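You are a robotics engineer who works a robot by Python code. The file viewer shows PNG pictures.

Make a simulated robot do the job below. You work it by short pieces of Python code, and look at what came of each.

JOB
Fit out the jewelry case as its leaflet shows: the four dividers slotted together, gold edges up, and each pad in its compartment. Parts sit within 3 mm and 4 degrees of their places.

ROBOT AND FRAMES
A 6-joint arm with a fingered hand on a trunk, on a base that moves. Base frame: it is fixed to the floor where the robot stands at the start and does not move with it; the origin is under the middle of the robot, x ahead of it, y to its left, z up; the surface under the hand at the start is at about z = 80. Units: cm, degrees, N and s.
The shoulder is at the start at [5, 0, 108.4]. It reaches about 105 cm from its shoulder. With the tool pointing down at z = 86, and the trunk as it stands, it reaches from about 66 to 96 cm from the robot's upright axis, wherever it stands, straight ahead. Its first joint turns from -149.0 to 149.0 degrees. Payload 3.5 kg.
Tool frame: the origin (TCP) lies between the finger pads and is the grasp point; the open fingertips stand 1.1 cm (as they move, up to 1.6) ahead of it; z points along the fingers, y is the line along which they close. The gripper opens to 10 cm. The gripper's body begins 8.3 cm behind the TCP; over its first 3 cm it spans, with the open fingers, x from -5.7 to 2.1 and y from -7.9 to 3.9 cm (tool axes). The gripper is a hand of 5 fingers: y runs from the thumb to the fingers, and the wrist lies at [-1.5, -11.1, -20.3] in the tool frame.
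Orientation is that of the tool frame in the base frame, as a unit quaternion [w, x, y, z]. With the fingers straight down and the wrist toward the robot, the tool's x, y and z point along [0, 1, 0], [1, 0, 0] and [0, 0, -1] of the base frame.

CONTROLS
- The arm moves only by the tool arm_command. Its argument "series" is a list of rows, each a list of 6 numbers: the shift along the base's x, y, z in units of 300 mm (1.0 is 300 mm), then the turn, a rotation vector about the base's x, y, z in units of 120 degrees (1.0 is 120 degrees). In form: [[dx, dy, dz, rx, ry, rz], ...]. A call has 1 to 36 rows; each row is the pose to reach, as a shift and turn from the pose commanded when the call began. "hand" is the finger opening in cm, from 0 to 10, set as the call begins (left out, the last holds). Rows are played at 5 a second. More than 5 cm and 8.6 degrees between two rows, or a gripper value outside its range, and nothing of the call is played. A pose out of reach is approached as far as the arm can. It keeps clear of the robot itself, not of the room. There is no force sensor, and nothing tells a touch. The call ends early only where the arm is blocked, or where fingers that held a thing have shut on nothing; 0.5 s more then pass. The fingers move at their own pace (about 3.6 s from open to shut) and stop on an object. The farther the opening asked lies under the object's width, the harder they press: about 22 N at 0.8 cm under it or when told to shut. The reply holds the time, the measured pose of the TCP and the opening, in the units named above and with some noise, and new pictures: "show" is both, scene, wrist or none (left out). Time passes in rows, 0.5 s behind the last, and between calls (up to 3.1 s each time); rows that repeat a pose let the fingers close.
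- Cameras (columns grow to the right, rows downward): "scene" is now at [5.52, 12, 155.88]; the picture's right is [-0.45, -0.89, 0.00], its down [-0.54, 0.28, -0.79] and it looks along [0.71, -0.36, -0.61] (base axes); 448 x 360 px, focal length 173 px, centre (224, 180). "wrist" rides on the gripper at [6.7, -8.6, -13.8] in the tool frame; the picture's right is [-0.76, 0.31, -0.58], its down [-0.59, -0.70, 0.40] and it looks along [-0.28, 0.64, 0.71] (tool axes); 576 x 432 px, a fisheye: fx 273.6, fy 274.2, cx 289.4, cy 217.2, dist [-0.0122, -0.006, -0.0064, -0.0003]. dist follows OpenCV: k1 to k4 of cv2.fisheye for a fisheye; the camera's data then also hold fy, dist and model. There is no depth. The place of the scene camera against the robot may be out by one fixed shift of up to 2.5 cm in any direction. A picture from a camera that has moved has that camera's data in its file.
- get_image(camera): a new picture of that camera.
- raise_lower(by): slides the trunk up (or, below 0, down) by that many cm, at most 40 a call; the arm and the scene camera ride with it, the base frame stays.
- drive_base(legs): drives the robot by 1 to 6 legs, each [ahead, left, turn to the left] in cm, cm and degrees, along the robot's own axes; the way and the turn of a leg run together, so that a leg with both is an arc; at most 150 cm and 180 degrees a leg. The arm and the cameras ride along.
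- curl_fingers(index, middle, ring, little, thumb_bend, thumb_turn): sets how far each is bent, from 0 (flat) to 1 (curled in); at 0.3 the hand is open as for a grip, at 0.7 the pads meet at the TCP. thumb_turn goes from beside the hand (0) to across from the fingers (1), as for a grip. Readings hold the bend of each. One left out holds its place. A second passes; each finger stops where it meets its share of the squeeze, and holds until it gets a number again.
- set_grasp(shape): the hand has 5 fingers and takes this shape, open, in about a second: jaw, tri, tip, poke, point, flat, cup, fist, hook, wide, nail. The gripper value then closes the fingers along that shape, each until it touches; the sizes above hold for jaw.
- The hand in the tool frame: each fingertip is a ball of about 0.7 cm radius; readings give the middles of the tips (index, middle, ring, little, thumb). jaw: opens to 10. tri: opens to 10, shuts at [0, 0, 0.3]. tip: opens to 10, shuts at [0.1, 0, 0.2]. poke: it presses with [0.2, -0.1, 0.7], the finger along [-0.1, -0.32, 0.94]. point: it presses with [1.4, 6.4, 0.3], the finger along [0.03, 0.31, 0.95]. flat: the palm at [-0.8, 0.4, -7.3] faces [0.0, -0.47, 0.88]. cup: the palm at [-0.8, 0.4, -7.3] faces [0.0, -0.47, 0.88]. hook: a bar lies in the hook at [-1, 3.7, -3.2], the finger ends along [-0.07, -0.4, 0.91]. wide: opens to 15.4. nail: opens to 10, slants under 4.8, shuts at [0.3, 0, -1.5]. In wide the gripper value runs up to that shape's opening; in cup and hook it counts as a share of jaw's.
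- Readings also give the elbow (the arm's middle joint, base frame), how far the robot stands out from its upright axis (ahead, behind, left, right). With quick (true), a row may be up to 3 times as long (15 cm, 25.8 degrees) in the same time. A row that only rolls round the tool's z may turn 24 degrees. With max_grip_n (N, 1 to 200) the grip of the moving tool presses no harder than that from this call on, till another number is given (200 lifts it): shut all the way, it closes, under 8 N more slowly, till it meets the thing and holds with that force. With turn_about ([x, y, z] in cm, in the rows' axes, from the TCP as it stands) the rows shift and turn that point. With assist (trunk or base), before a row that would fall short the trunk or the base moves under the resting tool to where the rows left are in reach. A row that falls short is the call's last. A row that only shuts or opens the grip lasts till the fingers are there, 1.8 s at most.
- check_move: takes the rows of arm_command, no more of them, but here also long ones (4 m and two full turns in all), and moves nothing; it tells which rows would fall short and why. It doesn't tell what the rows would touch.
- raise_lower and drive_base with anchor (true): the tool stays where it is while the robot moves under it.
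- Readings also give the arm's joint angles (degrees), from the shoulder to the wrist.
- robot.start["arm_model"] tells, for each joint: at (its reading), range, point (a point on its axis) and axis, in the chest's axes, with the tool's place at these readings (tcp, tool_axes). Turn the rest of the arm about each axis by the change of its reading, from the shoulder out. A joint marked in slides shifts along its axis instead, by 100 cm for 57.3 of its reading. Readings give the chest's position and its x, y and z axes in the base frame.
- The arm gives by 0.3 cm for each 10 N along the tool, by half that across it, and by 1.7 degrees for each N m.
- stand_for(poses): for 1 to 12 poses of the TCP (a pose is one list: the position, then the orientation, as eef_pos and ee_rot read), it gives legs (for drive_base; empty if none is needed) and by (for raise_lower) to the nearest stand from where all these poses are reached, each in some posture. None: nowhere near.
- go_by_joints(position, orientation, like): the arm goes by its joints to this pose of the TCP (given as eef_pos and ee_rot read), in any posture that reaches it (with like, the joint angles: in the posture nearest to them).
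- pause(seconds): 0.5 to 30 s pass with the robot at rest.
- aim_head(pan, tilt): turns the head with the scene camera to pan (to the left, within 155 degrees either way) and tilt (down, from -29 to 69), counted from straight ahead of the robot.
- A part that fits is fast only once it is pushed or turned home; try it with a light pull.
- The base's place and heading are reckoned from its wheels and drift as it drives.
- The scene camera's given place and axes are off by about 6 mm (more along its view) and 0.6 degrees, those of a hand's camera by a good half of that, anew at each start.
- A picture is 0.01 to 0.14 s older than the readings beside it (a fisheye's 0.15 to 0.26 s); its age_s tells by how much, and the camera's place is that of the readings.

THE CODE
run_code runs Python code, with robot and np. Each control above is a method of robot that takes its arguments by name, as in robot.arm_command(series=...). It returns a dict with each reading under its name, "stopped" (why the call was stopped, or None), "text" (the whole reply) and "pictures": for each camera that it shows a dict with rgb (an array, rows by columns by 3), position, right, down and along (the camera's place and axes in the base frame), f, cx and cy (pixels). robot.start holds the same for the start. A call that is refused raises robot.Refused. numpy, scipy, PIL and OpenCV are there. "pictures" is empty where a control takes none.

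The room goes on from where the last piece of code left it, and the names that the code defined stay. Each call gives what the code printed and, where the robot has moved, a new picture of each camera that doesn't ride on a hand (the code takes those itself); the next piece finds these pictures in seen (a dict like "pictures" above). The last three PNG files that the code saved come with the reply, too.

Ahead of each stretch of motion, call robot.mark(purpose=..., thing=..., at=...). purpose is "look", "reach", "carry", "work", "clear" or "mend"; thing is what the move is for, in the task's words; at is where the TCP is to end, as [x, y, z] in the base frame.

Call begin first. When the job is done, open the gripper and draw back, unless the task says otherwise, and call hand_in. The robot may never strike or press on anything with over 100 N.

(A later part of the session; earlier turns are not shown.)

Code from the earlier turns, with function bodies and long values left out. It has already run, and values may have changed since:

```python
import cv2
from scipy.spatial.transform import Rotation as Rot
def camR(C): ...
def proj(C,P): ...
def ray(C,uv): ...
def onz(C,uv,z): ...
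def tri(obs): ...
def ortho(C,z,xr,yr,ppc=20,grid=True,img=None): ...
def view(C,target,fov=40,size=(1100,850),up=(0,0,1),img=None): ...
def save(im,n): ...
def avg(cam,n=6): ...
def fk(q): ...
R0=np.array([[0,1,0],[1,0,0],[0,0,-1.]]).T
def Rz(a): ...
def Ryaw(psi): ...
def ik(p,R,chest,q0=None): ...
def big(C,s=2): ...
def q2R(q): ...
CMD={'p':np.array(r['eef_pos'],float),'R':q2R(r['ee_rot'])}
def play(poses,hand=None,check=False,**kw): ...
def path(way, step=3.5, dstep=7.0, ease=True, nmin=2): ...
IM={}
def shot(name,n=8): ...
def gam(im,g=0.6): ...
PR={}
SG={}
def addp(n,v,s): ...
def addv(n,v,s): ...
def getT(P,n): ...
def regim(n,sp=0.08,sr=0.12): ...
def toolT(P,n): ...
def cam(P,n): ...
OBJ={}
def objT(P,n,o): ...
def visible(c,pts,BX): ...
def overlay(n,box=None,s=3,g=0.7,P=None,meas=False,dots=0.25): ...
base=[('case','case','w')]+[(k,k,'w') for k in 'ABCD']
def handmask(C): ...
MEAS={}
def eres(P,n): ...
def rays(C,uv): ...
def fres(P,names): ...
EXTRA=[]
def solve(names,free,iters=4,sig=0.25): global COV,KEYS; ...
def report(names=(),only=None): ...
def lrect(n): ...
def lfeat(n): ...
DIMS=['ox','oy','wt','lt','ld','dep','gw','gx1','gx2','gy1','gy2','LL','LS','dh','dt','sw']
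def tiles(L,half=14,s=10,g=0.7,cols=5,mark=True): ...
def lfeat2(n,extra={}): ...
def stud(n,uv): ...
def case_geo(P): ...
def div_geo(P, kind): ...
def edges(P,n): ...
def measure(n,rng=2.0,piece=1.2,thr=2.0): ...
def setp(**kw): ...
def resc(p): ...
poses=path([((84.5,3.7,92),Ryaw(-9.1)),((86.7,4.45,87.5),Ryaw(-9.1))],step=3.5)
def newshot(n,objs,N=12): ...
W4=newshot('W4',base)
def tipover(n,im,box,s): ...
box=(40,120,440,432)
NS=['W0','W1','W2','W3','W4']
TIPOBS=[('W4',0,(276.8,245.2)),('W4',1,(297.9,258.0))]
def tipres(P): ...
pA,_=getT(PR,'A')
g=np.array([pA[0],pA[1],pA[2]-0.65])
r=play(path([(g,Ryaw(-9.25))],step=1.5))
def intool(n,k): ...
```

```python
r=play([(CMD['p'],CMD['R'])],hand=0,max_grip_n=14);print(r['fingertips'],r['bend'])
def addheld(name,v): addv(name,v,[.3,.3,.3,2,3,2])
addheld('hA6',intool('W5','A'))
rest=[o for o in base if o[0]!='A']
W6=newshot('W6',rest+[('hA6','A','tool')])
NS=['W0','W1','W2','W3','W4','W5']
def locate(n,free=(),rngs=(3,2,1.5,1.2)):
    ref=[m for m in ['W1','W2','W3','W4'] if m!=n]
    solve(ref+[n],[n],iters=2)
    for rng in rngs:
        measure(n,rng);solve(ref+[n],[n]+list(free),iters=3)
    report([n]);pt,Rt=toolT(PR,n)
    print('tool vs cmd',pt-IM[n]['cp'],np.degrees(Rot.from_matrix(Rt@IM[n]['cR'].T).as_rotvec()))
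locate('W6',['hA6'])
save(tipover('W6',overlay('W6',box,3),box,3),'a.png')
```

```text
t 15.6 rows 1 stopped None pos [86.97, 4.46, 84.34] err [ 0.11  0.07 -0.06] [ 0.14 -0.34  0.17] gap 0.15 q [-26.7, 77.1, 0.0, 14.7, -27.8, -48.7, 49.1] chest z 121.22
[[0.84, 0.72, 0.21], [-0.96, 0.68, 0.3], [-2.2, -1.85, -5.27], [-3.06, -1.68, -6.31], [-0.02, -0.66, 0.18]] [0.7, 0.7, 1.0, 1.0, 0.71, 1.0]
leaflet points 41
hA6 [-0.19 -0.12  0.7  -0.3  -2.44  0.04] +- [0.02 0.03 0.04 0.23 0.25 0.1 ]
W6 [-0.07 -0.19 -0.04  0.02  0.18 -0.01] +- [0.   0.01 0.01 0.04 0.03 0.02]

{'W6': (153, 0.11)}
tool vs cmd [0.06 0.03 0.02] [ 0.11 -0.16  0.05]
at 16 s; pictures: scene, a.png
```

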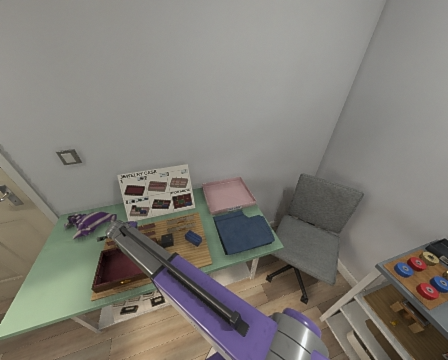

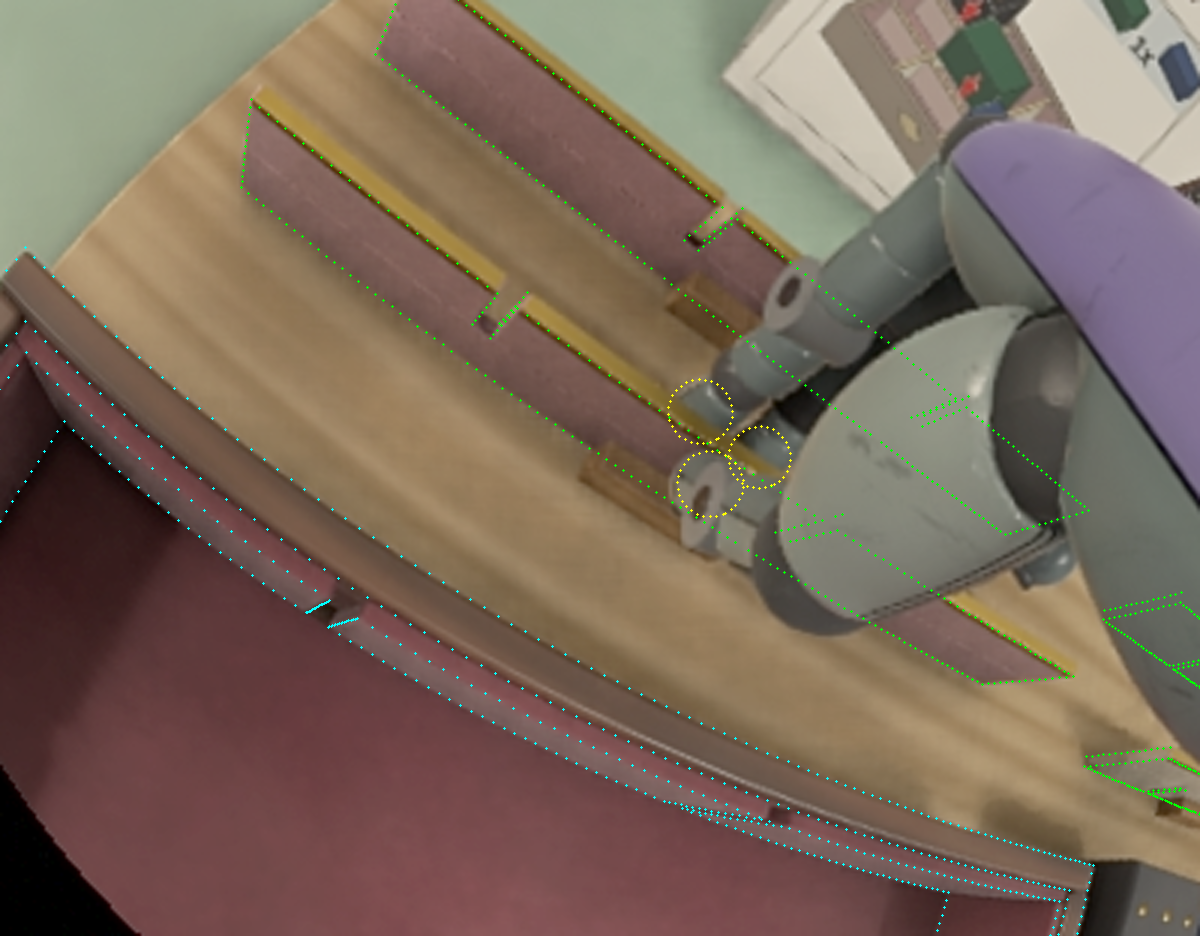

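```python
_hm_old=handmask
def handmask(C):
    tips=C.get('tips')
    if tips is None or tips[0][1]>1.1: return _hm_old(C)
    m=np.zeros((432,576),np.uint8)
    pl=np.array([(665,480),(685,548),(750,575),(762,622),(820,642),(872,622),(1010,567),(1028,592),(1072,585),(1098,662),(1200,770)])/3+(40,120)
    pl2=np.array([(980,108),(936,155),(808,252),(762,283),(757,323),(712,362),(683,393),(700,440)])/3+(40,120)
    cv2.fillPoly(m,[np.r_[pl,[(448,385),(448,432),(576,432),(576,215),(515,235),(445,183)],pl2].astype(np.int32)],1)
    m=cv2.dilate(m,np.ones((5,5),np.uint8))
    U,V=np.meshgrid(np.arange(576),np.arange(432)); m[np.hypot(U-288,V-216)>284]=1
    m[:3]=1;m[-3:]=1;m[:,:3]=1
    return m
def toolfor(hname,pc,yaw=0,P=None):
    # tool pose that puts the held part's origin at pc (case frame), turned by yaw
    P=P or PR;cp,cR=getT(P,'case');hp,hR=getT(P,hname)
    Rw=cR@Rz(yaw);Rt=Rw@hR.T;return cp+cR@np.array(pc,float)-Rt@hp,Rt@R0
def incase(n,k):
    o=[o for o in OBJ[n] if o[0]==k][0];p,R=objT(PR,n,o);cp,cR=getT(PR,'case')
    p=cR.T@(p-cp);R=cR.T@R;L=PR['LL'] if o[1] in 'AB' else PR['LS']
    print(k,'in case',p,Rot.from_matrix(R).as_euler('xyz',degrees=True),'bottom ends',p+R@[0,L,-PR['dh']],p+R@[0,-L,-PR['dh']]);return p,R
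pT,RT=toolfor('hA6',(PR['gx1'],0,PR['dh']+0.9));print(pT)
robot.mark(purpose='carry',thing='near long divider',at=[float(pT[0]),float(pT[1]),85.3])
p0=CMD['p'].copy();R_=CMD['R']
r=play(path([(p0+[0,0,2.0],R_),(p0+[-1.5,0.25,6.0],R_),(p0*0.3+pT*0.7+[0,0,2.5],R_),(pT,R_)],step=1.8))
print(r['fingertips'])
addheld('hA7',[PR['hA6.'+c] for c in 'xyzabc'])
W7=newshot('W7',rest+[('hA7','A','tool')],16)
locate('W7',['hA7']);incase('W7','hA7')
box=(0,120,440,432)
save(overlay('W7',box,3),'a.png');save(gam(big(W7,3),0.7)[300:,:1400],'b.png')
```

```text
[74.35  6.21 89.91]
t 18.4 rows 12 stopped None pos [74.33, 6.26, 90.02] err [-0.02  0.05  0.11] [ 0.24 -0.1   0.01] gap 0.17 q [-33.4, 80.1, 0.0, 8.4, -29.5, -54.6, 54.4] chest z 121.15
[[0.84, 0.72, 0.21], [-0.96, 0.68, 0.3], [-2.28, -1.96, -5.46], [-3.06, -1.68, -6.31], [-0.02, -0.66, 0.18]]
leaflet points 51
hA7 [-0.2  -0.13  0.73 -0.35 -0.45  1.1 ] +- [0.02 0.02 0.03 0.19 0.23 0.09]
W7 [ 0.11 -0.03  0.21  0.12  0.05  0.04] +- [0.   0.01 0.01 0.03 0.02 0.02]

{'W7': (255, 0.14)}
tool vs cmd [0.08 0.01 0.24] [0.34 0.08 0.08]
hA7 in case [2.21 0.01 4.64] [-0.   -0.25  1.17] bottom ends [ 1.97 12.29  1.17] [  2.47 -12.28   1.17]
at 18 s; pictures: scene, a.png, b.png
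```

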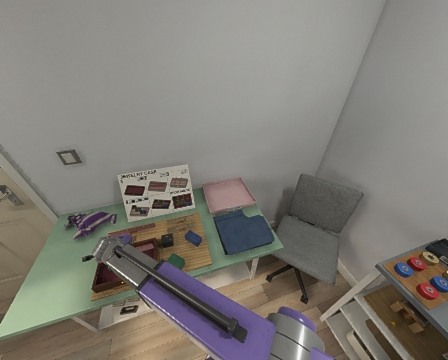

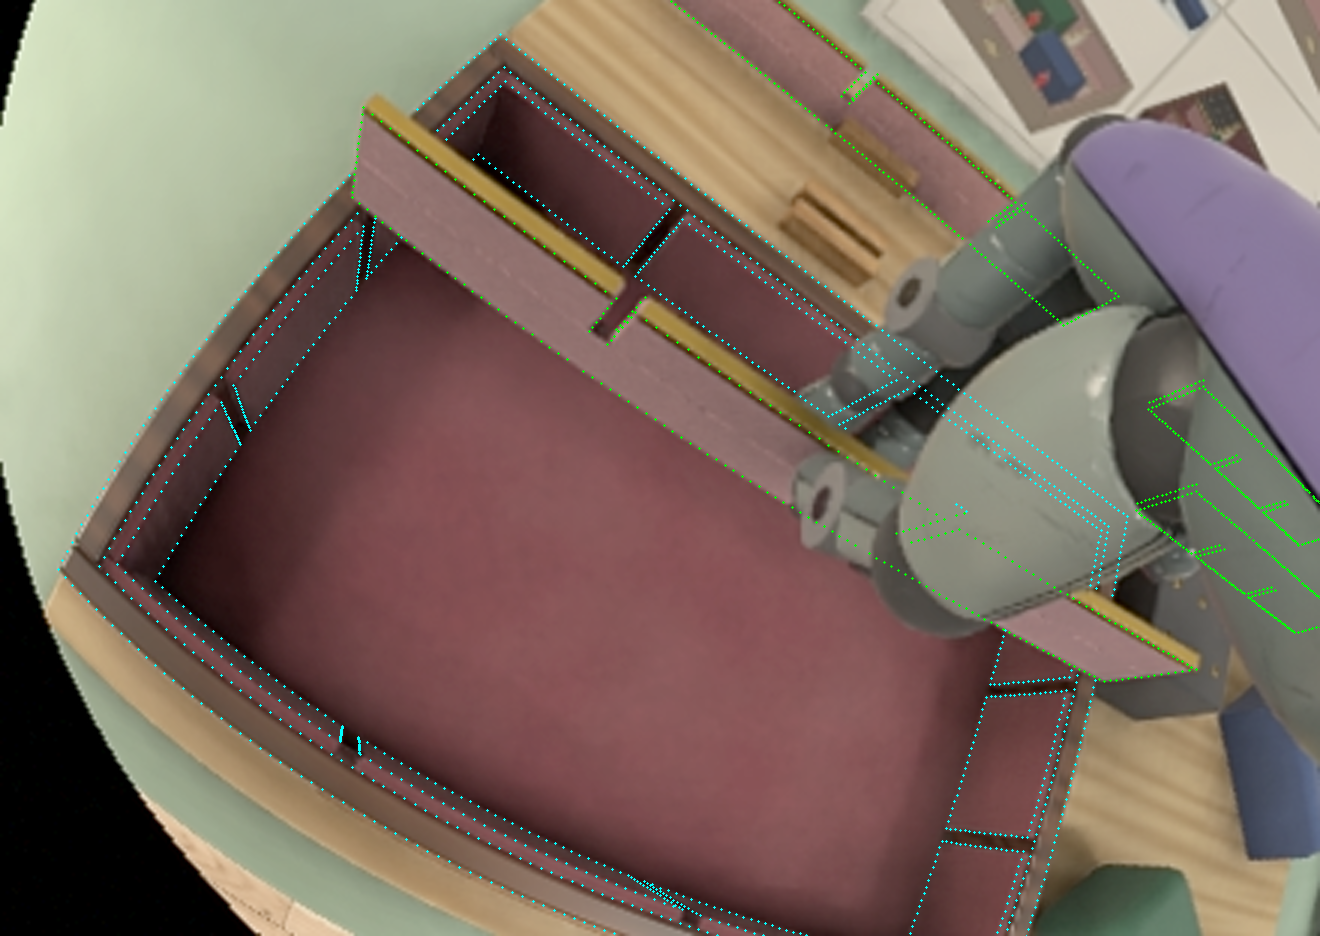

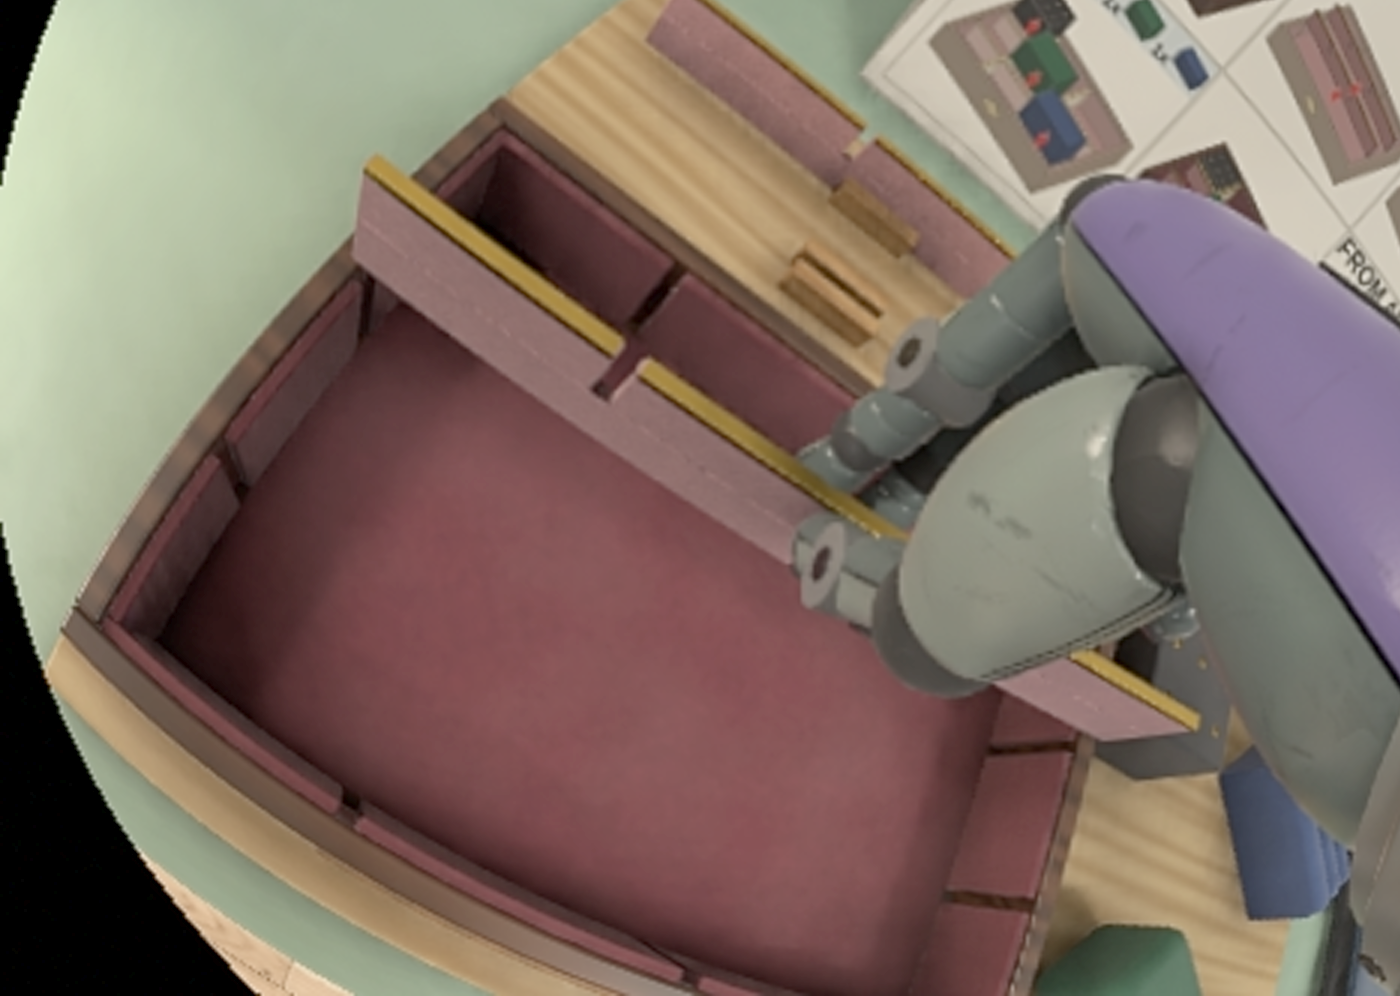

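```python
NS=['W0','W1','W2','W3','W4','W5','W7']
setp(sw=0.55,ld=0.2)
for rng in (1.5,1.2):
    for n in NS: measure(n,rng)
    solve(NS,NS+['mount','case','A','B','C','D','hA7']+DIMS,iters=3)
report(NS);incase('W7','hA7')
def planeview(n,o,ax,val,ur,vr,ppc=100,g=0.6,step=0.5):
    # rectify on the plane ax=val of an object's frame
    ob=[x for x in OBJ[n] if x[0]==o][0];p,R=objT(PR,n,ob);C=cam(PR,n)
    iu,iv={0:(1,2),1:(0,2),2:(1,0)}[ax]
    us=np.linspace(ur[0],ur[1],int(abs(ur[1]-ur[0])*ppc)+1);vs=np.linspace(vr[0],vr[1],int(abs(vr[1]-vr[0])*ppc)+1)
    U,V=np.meshgrid(us,vs);Q=np.zeros(U.shape+(3,));Q[...,ax]=val;Q[...,iu]=U;Q[...,iv]=V
    uv=proj(C,Q@R.T+p).astype(np.float32);im=cv2.remap(gam(C['rgb'],g),uv[...,0],uv[...,1],cv2.INTER_CUBIC)
    for u in np.arange(np.ceil(min(ur)/step)*step,max(ur),step):
        c=int(np.argmin(abs(us-u)))
        if abs(u-round(u))<1e-6: cv2.putText(im,'%g'%u,(c-8,12),0,0.4,(255,255,0),1)
        for v in np.arange(np.ceil(min(vr)/step)*step,max(vr),step):
            rr=int(np.argmin(abs(vs-v)));cv2.circle(im,(c,rr),1,(0,255,255),-1)
            if abs(v-round(v))<1e-6: cv2.putText(im,'%g'%v,(2,rr+4),0,0.4,(255,255,0),1)
    im[:,-1]=0;im[-1]=0
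    return im
t=PR['dt']/2
save(np.vstack([np.hstack([planeview(n,o,0,-t,ur,(0.7,-4.3),80) for ur in [(13.5,8.5),(8,3),(-8.5,-13.5)]]) for n,o in [('W7','hA7'),('W5','A'),('W4','B')]]),'a.png')
jy=PR['oy']-PR['wt']-PR['lt'];jx=PR['ox']-PR['wt']-PR['lt']
save(np.vstack([np.hstack([planeview('W7','case',1,s*jy,(-5,4),(1,-4.5),70) for s in (1,-1)]),np.hstack([planeview('W7','case',0,jx,(12,3),(1,-4.5),70),planeview('W3','case',0,jx,(6.5,-2.5),(1,-4.5),70)])]),'b.png')
save(np.hstack([planeview('W7','case',2,0,ur,(9.8,-9.8),55) for ur in [(14,4),(-9,-14)]]+[planeview('W5','case',2,0,(14,4),(9.8,-9.8),55)]),'c.png')
```

```text
mount [-0.09  0.07 -0.28 -0.02 -0.11 -0.22] +- [0.1  0.13 0.16 0.11 0.08 0.11]
W0 [-0.14  0.37  0.14 -0.11  0.05 -0.2 ] +- [0.05 0.05 0.05 0.07 0.07 0.06]
W1 [-0.03 -0.13  0.01  0.09 -0.13  0.07] +- [0.06 0.05 0.05 0.07 0.08 0.07]
W2 [ 0.06  0.06 -0.1  -0.08 -0.08 -0.01] +- [0.06 0.06 0.06 0.07 0.07 0.06]
W3 [ 0.02  0.14 -0.08 -0.    0.04 -0.03] +- [0.04 0.04 0.04 0.06 0.06 0.05]
case [72.02  6.5  86.17 -0.06 -0.1  -9.17] +- [0.12 0.11 0.16 0.07 0.09 0.11]
A [86.88  4.43 84.98  0.02 -0.23 -9.15] +- [0.12 0.11 0.16 0.09 0.37 0.13]
B [92.32  3.58 84.97 -0.   -0.35 -9.18] +- [0.12 0.11 0.16 0.09 0.55 0.14]
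C [ 81.51 -22.53  84.97   0.    -0.09  -9.23] +- [0.13 0.13 0.18 0.1  0.61 0.21]
D [ 87.44 -23.44  84.94   0.    -0.41  -9.18] +- [0.13 0.12 0.18 0.1  0.7  0.25]
W4 [-0.08 -0.02 -0.   -0.03  0.02  0.05] +- [0.04 0.04 0.04 0.06 0.06 0.05]
W5 [-0.04 -0.11 -0.08 -0.01  0.13 -0.03] +- [0.04 0.04 0.04 0.06 0.06 0.05]
hA7 [-0.22 -0.19  0.75 -0.02 -0.64  1.33] +- [0.12 0.1  0.15 0.22 0.39 0.15]
W7 [0.08 0.03 0.17 0.08 0.01 0.02] +- [0.04 0.04 0.04 0.06 0.05 0.05]
ox=9.177(0.015) oy=13.160(0.021) wt=0.828(0.008) lt=0.344(0.007) ld=0.098(0.015) dep=3.848(0.023) gw=0.488(0.009) gx1=2.182(0.011) gx2=-3.315(0.010) gy1=5.834(0.013) gy2=-2.552(0.016) LL=12.303(0.026) LS=8.301(0.084) dh=3.481(0.038) dt=0.408(0.019) sw=0.512(0.021)
{'W0': (384, 0.14), 'W1': (110, 0.12), 'W2': (178, 0.16), 'W3': (378, 0.12), 'W4': (178, 0.14), 'W5': (153, 0.09), 'W7': (256, 0.12)}
hA7 in case [ 2.17 -0.03  4.69] [ 0.33 -0.46  1.31] bottom ends [ 1.92 12.29  1.28] [  2.48 -12.31   1.13]
at 18 s; pictures: a.png, b.png, c.png
```

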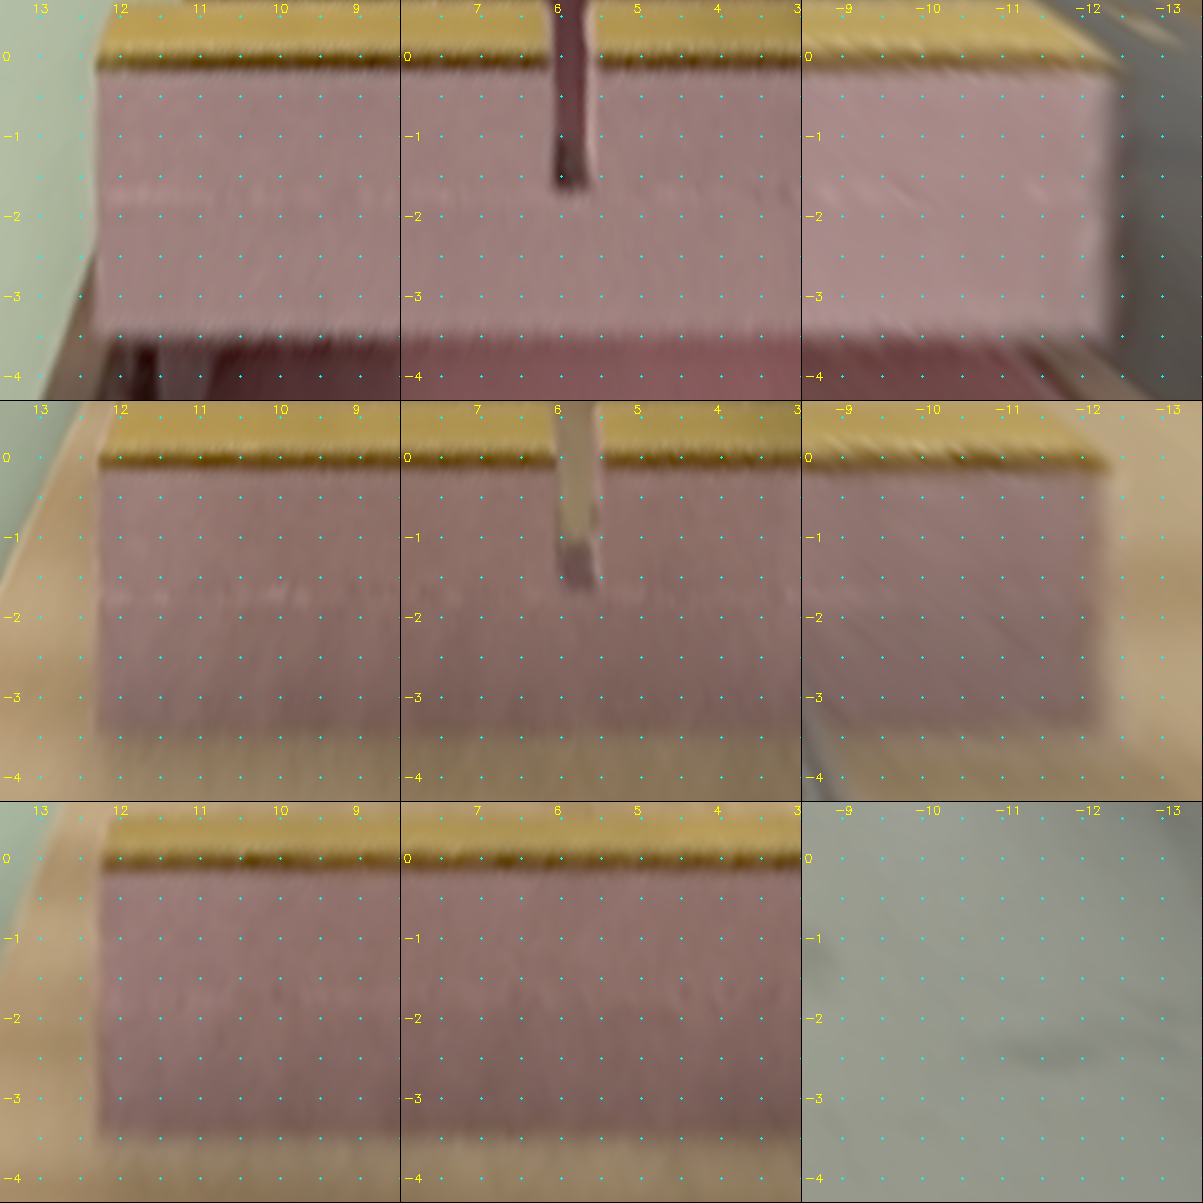

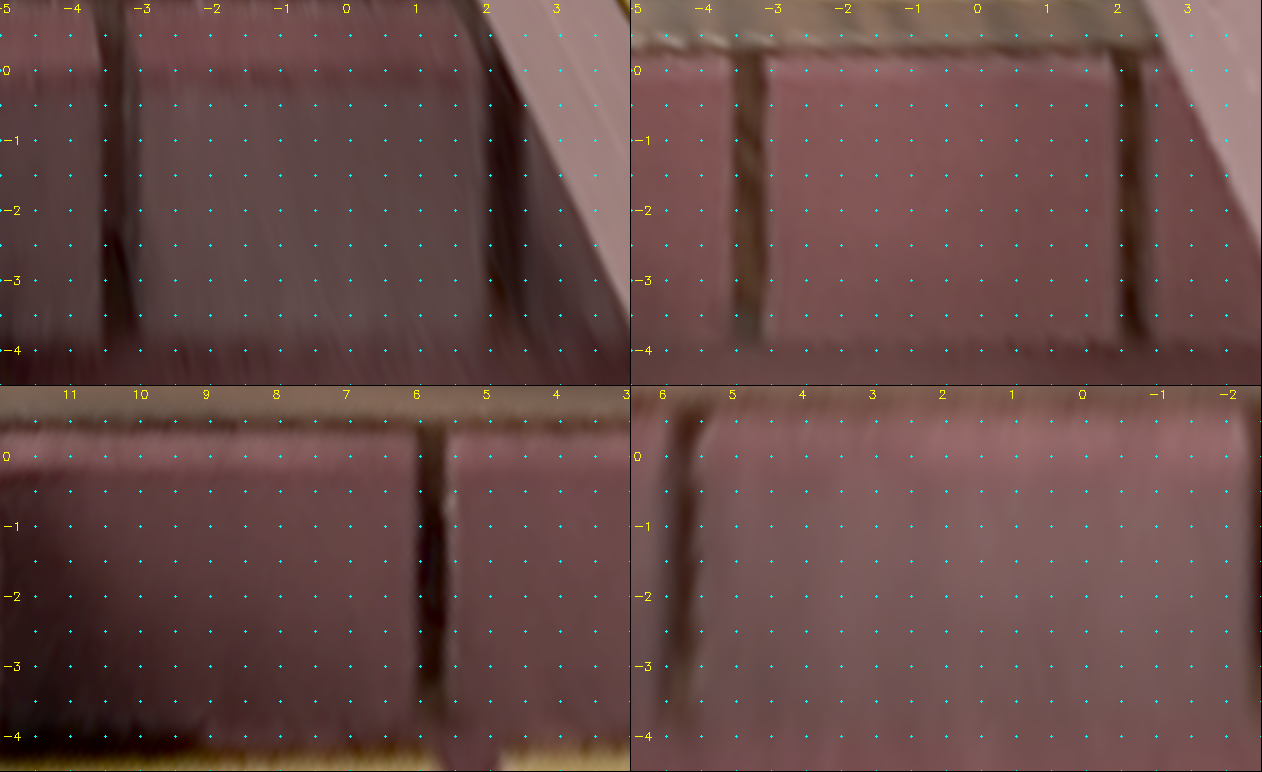

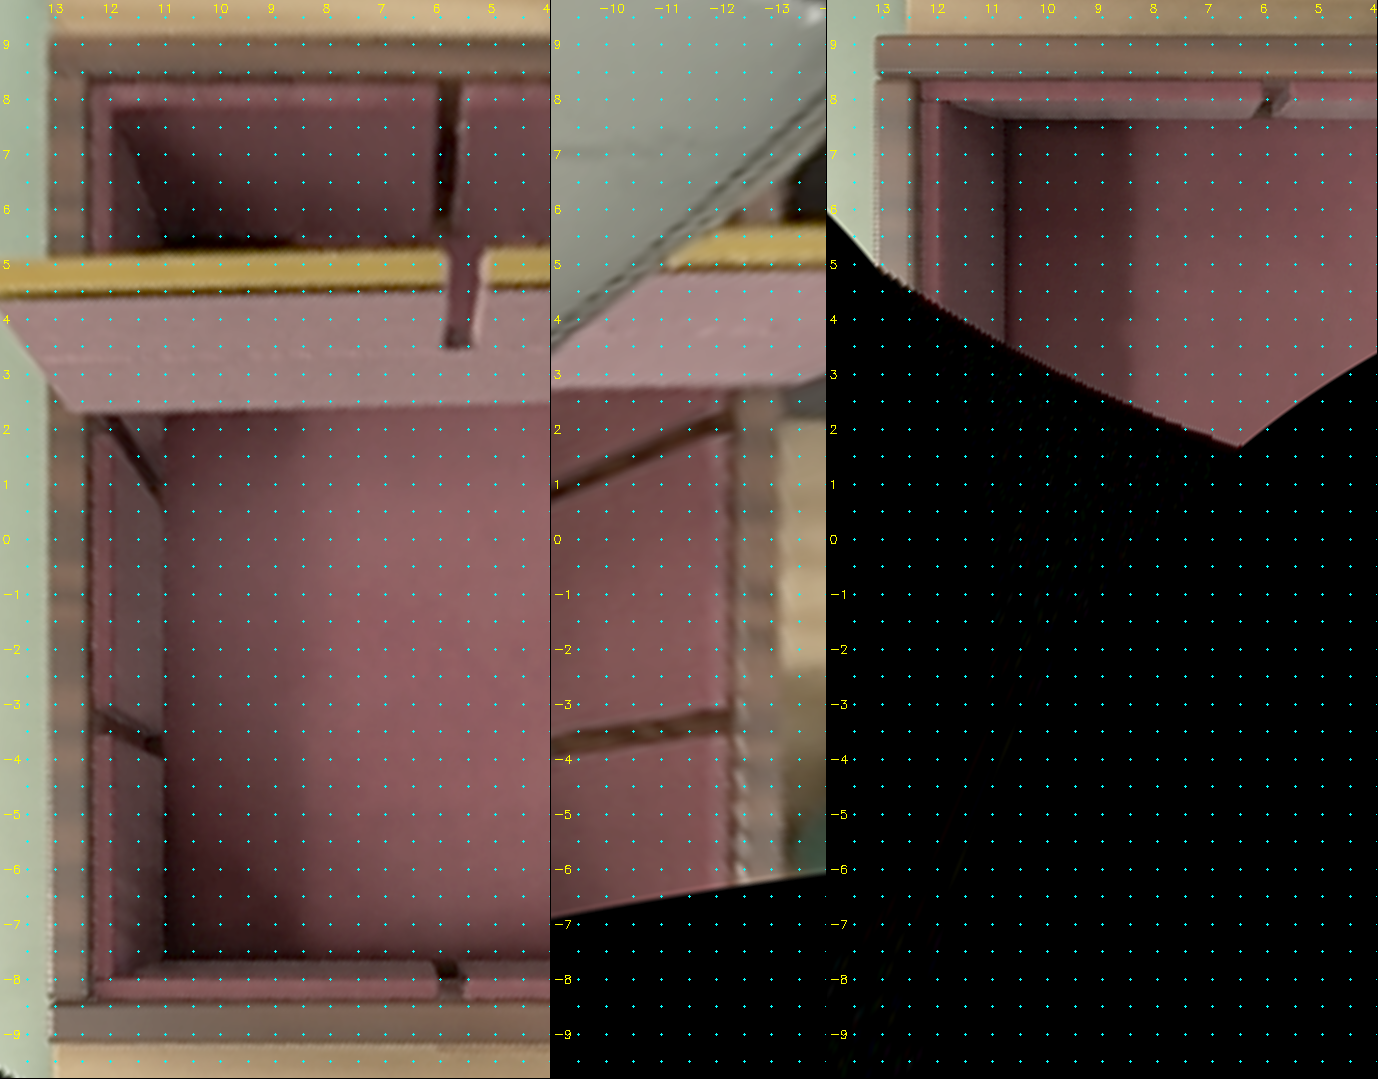

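```python
def goal(n,k,pc,yaw=0,tilt=(0,0)):
    # commanded pose that brings part k (as seen in picture n) to pc in the case frame
    o=[o for o in OBJ[n] if o[0]==k][0];p,R=objT(PR,n,o);cp,cR=getT(PR,'case');pt,Rt=toolT(PR,n)
    pd=cp+cR@np.array(pc,float);Rd=cR@Rz(yaw)@Rot.from_euler('xy',tilt,degrees=True).as_matrix();dR=Rd@R.T
    ptn=pd+dR@(pt-p);return IM[n]['cp']+(ptn-pt),dR@IM[n]['cR']
def look_held(n,prev,kind,objs,N=16,tight=False):
    k='h'+kind+n[1:];addheld(k,[PR[prev+'.'+c] for c in 'xyzabc'])
    newshot(n,objs+[(k,kind,'tool')],N);locate(n,[k]);incase(n,k);return k
def ends(n,k,half=22,s=12):
    o=[o for o in OBJ[n] if o[0]==k][0];p,R=objT(PR,n,o);L=PR['LL'] if o[1] in 'AB' else PR['LS']
    return tiles([(n,proj(cam(PR,n),p+R@[0,e*L,-PR['dh']])) for e in (1,-1)],half=half,s=s,cols=2,mark=False,g=0.55)
g=goal('W7','hA7',(PR['gx1'],0,PR['dh']+0.28));print(g[0]-CMD['p'])
r=play(path([g],nmin=3))
k=look_held('W8','hA7','A',rest)
save(overlay('W8',box,3),'a.png');save(ends('W8',k),'b.png')
```

```text
[ 0.01  0.02 -0.93]
t 19.5 rows 3 stopped None pos [74.28, 6.21, 89.06] err [-0.09 -0.02  0.07] [ 0.1  -0.33  0.18] gap 0.17 q [-33.7, 79.3, 0.0, 8.7, -30.5, -55.0, 56.1] chest z 121.15
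leaflet points 52
hA8 [-0.23 -0.18  0.78  0.06 -0.65  1.38] +- [0.02 0.02 0.03 0.19 0.22 0.08]
W8 [-0.01  0.02  0.08  0.01  0.06  0.04] +- [0.   0.01 0.01 0.03 0.02 0.02]

{'W8': (255, 0.12)}
tool vs cmd [-0.11  0.07  0.07] [ 0.14 -0.18  0.19]
hA8 in case [ 2.01 -0.02  3.66] [-0.04 -0.25  0.19] bottom ends [ 1.99 12.28  0.17] [  2.07 -12.32   0.19]
at 19 s; pictures: scene, a.png, b.png
```

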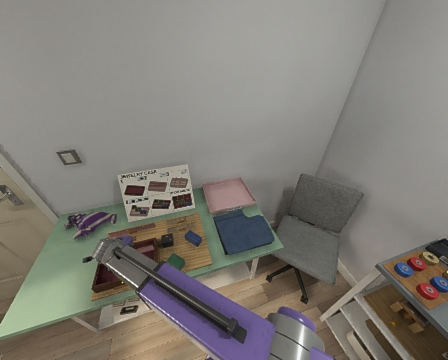

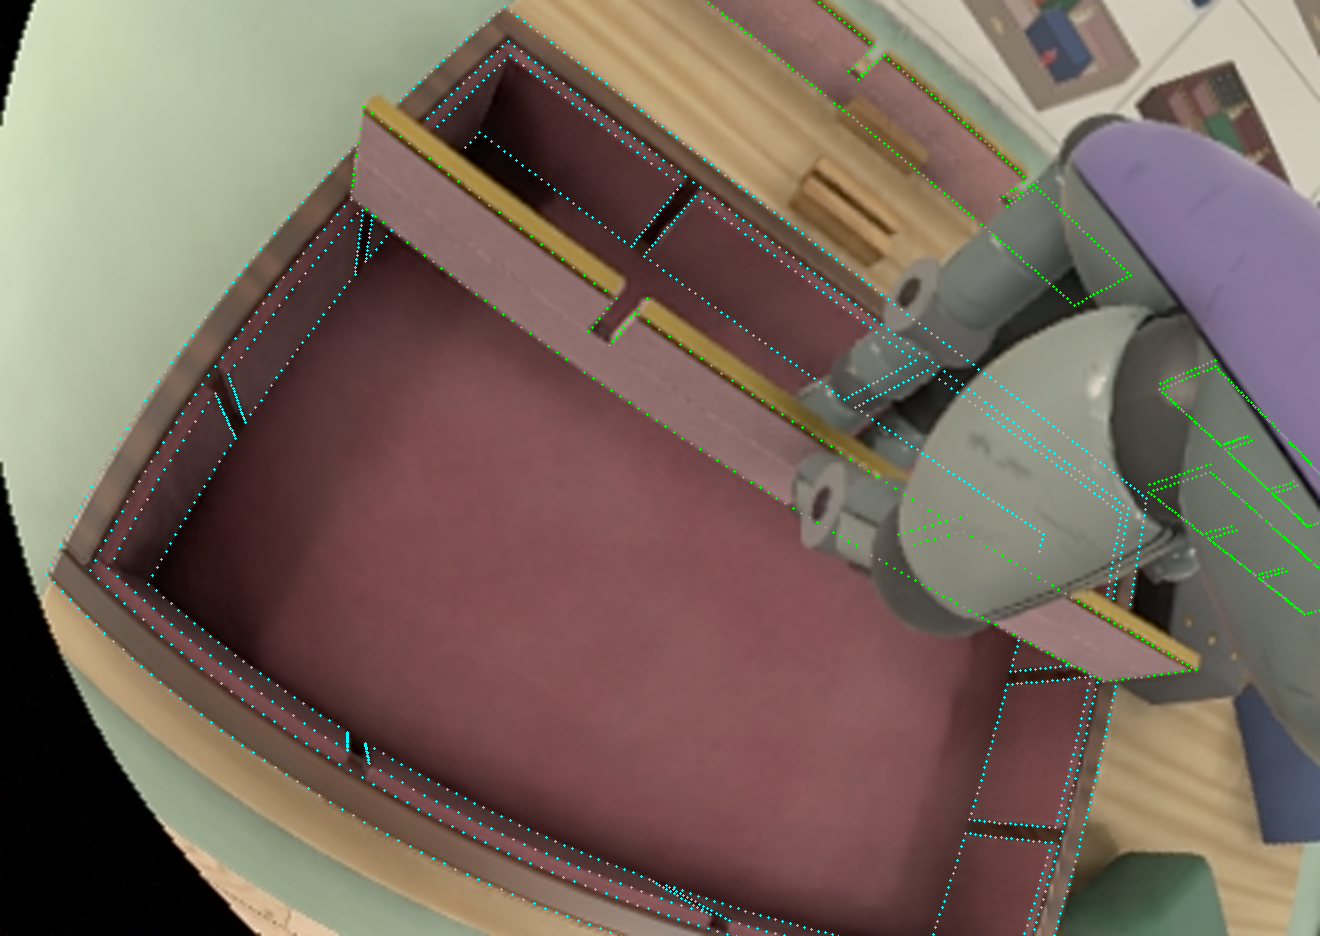

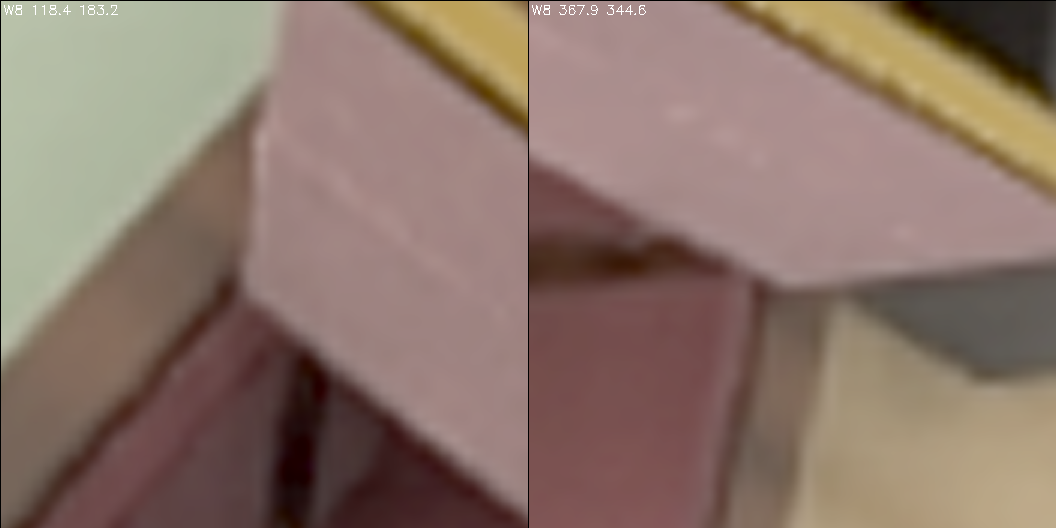

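```python
g=goal('W8',k,(PR['gx1'],0,PR['dh']+0.08),tilt=(0,-0.25));print(g[0]-CMD['p'])
r=play(path([g],nmin=2))
k=look_held('W9',k,'A',rest)
save(ends('W9',k),'b.png')
```

```text
[ 0.17 -0.01 -0.1 ]
t 20.3 rows 2 stopped None pos [74.43, 6.23, 89.0] err [-0.11  0.01  0.11] [ 0.16 -0.09  0.04] gap 0.06 q [-33.7, 79.3, 0.0, 8.9, -30.6, -55.4, 56.6] chest z 121.15
leaflet points 52
hA9 [-0.35 -0.19  0.92 -0.67 -1.62  2.84] +- [0.02 0.02 0.04 0.21 0.22 0.09]
W9 [-0.02 -0.02 -0.06  0.02  0.04  0.1 ] +- [0.   0.01 0.01 0.03 0.02 0.02]

{'W9': (256, 0.14)}
tool vs cmd [-0.11  0.11  0.11] [ 0.02 -0.1  -0.02]
hA9 in case [2.05 0.04 3.75] [-0.85 -1.16  1.24] bottom ends [ 1.86 12.28  0.09] [  2.39 -12.31   0.45]
at 20 s; pictures: scene, b.png
```

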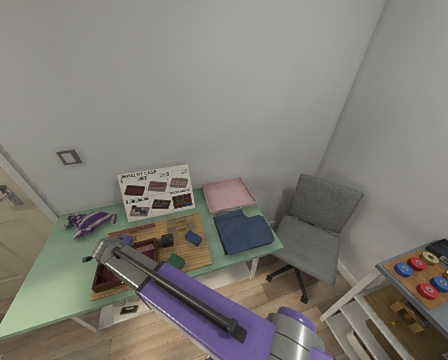

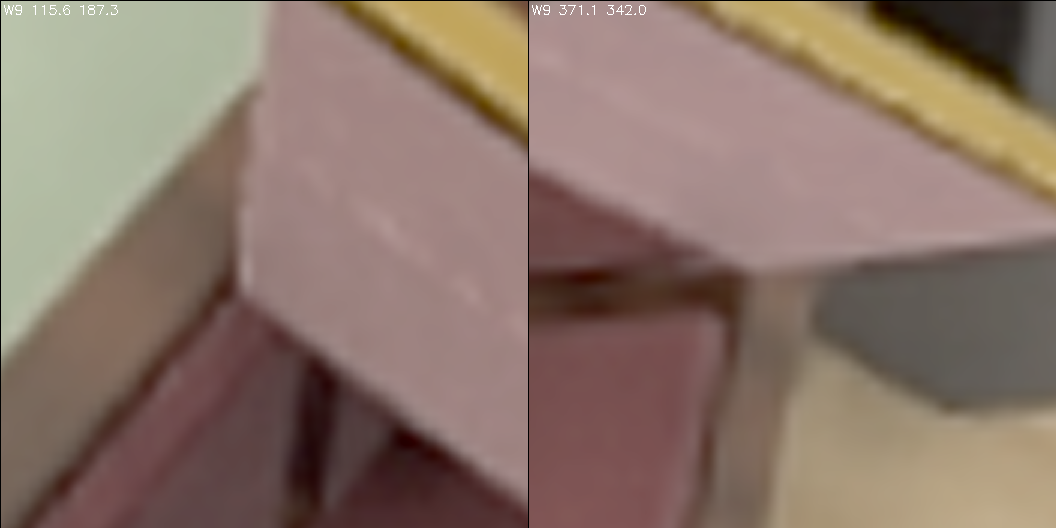

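```python
print(r['text'])
for n in ['W6','W7','W8','W9']: print(IM[n]['tips'][[0,1,4]].ravel())
save(overlay('W9',box,3),'a.png')
save(tiles([('W8',(290,262)),('W9',(290,262))],half=45,s=7,cols=2,mark=False),'b.png')
d=np.dstack([IM['W8']['rgb'].mean(2),IM['W9']['rgb'].mean(2),IM['W9']['rgb'].mean(2)]).astype(np.uint8)
save(cv2.resize(gam(d,0.7)[120:,:440],None,fx=3,fy=3,interpolation=cv2.INTER_CUBIC),'c.png')
```

```text
t: 20.3
eef_pos: [74.43, 6.23, 89.0]
ee_rot: [-0.002, 0.77, 0.638, -0.003]
finger_gap: 0.06
shape: tri
bend: [0.7, 0.7, 1.0, 1.0, 0.7, 1.0]
fingertips: [[0.7, 0.64, 0.2], [-0.96, 0.68, 0.3], [-2.28, -1.96, -5.46], [-3.16, -1.67, -6.3], [-0.12, -0.76, 0.3]]
joint angles: [-33.7, 79.3, 0.0, 8.9, -30.6, -55.4, 56.6]
elbow: [55.18, 1.56, 111.25]
joints allow a turn about the tool's z of: [110.0, -170.0]
trunk travel left (down, up): [-70.6, 0.4]
robot x, y, heading: [6.33, -27.78, -0.2]
stands out: [72.5, 33.3, 44.5, 31.0]
chest position: [6.32, -27.38, 121.15]
chest axes: [[1.0, -0.0035, -0.0007], [0.0035, 1.0, -0.0014], [0.0007, 0.0014, 1.0]]
head pan, tilt: [-27.0, 37.5]
[ 0.84  0.72  0.21 -0.96  0.68  0.3  -0.02 -0.66  0.18]
[ 0.84  0.72  0.21 -0.96  0.68  0.3  -0.02 -0.66  0.18]
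[ 0.84  0.72  0.21 -0.96  0.68  0.3  -0.02 -0.66  0.18]
[ 0.7   0.64  0.2  -0.96  0.68  0.3  -0.12 -0.76  0.3 ]
at 20 s; pictures: a.png, b.png, c.png
```

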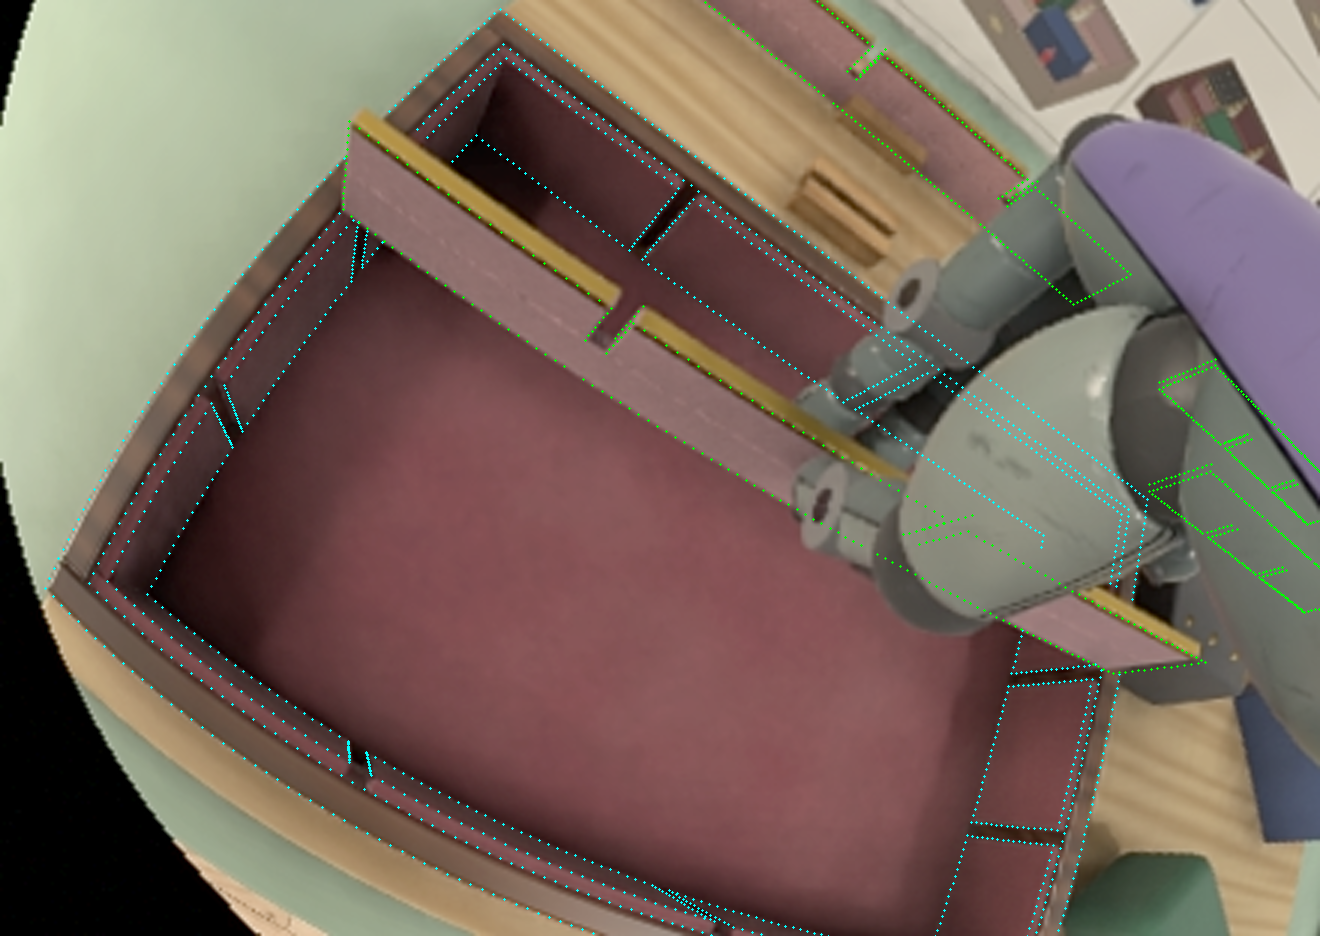

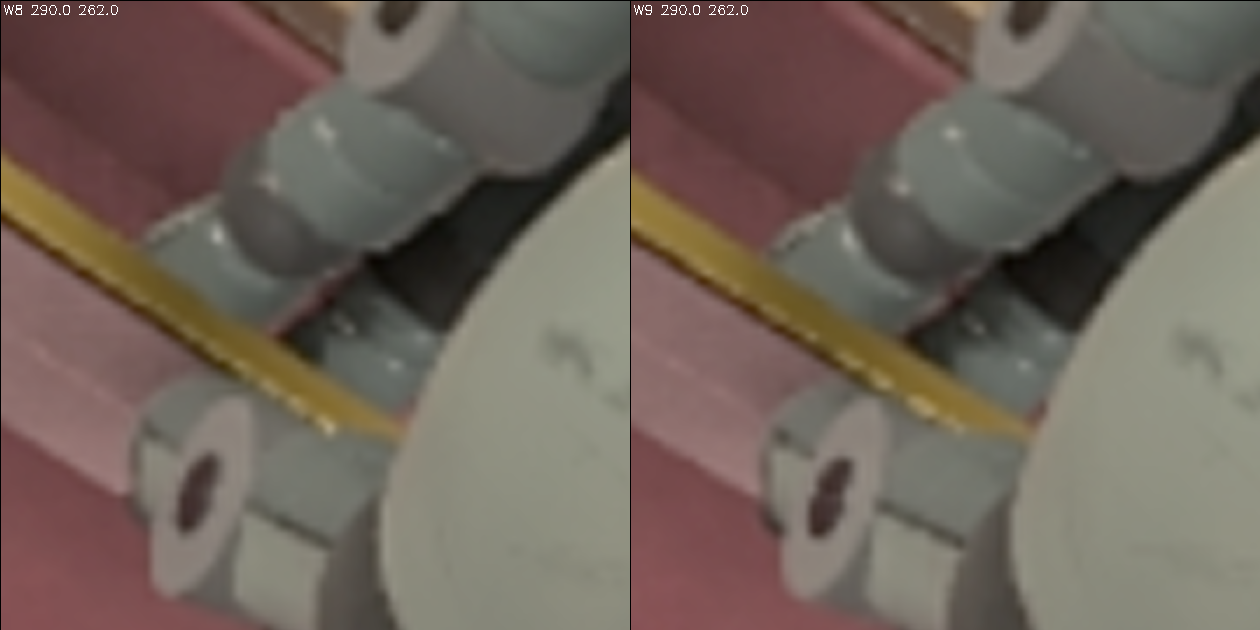

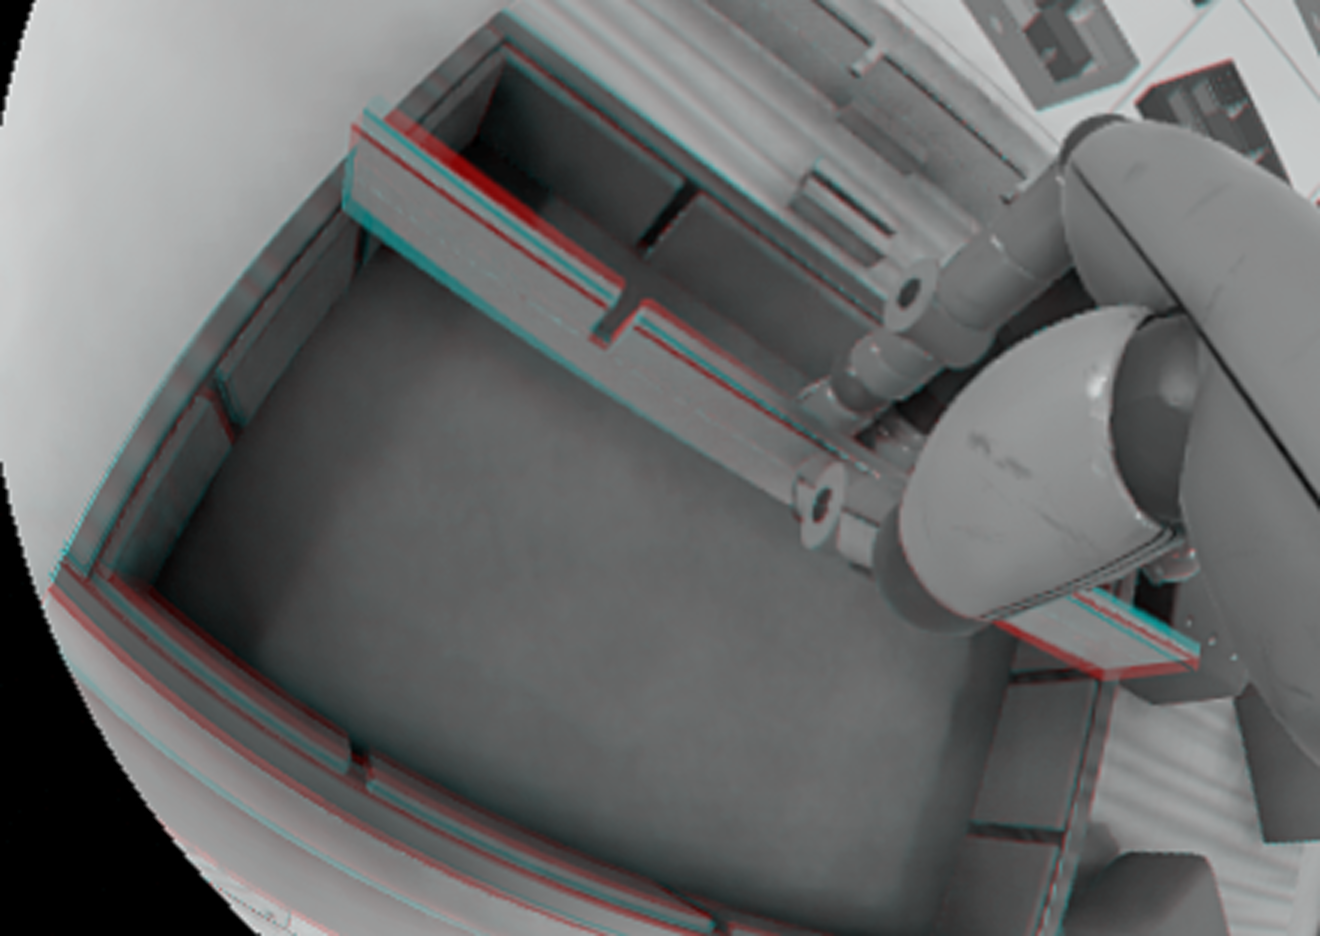

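```python
for rng in (5,4,3,2,1.5,1.2):
    measure('W9',rng);solve(['W3','W4','W9'],['hA9'] if rng>2 else ['W9','hA9'],iters=5)
report(['W9']);incase('W9','hA9');incase('W8','hA8')
save(overlay('W9',box,3),'a.png')
def resid(n,k):
    A,tags,_=edges(PR,n);rr=eres(PR,n);M=MEAS[n];D={}
    for m,x in zip(M,rr):
        if tags[int(m[0])][0]==k: D.setdefault((int(m[0]),tags[int(m[0])][1]),[]).append(round(float(x),2))
    for kk,v in D.items(): print(kk,v)
resid('W9','hA9');resid('W8','hA8')
```

```text
hA9 [-0.25 -0.2   0.73  0.2  -1.4   3.24] +- [0.02 0.02 0.03 0.19 0.21 0.08]
W9 [-0.02 -0.02 -0.06  0.03  0.04  0.1 ] +- [0.   0.01 0.01 0.03 0.02 0.02]

{'W9': (257, 0.13)}
hA9 in case [2.16 0.02 3.55] [ 0.03 -0.94  1.65] bottom ends [ 1.86 12.32  0.08] [  2.57 -12.28   0.07]
hA8 in case [ 2.01 -0.02  3.66] [-0.04 -0.25  0.19] bottom ends [ 1.99 12.28  0.17] [  2.07 -12.32   0.19]
(120, 'dgold-1') [-0.11, -0.02, 0.02, 0.01]
(121, 'dbot') [-0.05, 0.04, 0.12]
(122, 'dgold-1') [-0.08, 0.01, 0.08]
(123, 'dbot') [-0.06, -0.11, -0.08, -0.02, -0.02]
(124, 'dgold-1') [0.06, 0.01, 0.01, -0.11, -0.18]
(125, 'dbot') [-0.02, -0.01, 0.04, 0.05, 0.08]
(126, 'dend-1-1') [0.11, -0.03, -0.04]
(127, 'dend-1+1') [0.27, -0.01, -0.32]
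(130, 'dslot') [-0.77]
(131, 'dslot') [-0.0]
(142, 'dslot') [0.07]
(120, 'dgold-1') [-0.03, -0.21, 0.02, -0.01]
(121, 'dbot') [-0.04, 0.16, -0.01]
(122, 'dgold-1') [-0.04, 0.03, 0.09]
(123, 'dbot') [-0.05, -0.08, -0.05, -0.04, -0.08]
(124, 'dgold-1') [0.05, 0.08, 0.06, 0.06, -0.24]
(125, 'dbot') [-0.02, 0.0, 0.08, 0.02, 0.14]
(126, 'dend-1-1') [0.13, -0.03, -0.07]
(127, 'dend-1+1') [0.35, -0.31, 0.02]
(130, 'dslot') [0.28]
(131, 'dslot') [-0.09]
(142, 'dslot') [-0.67]
at 20 s; pictures: a.png
```

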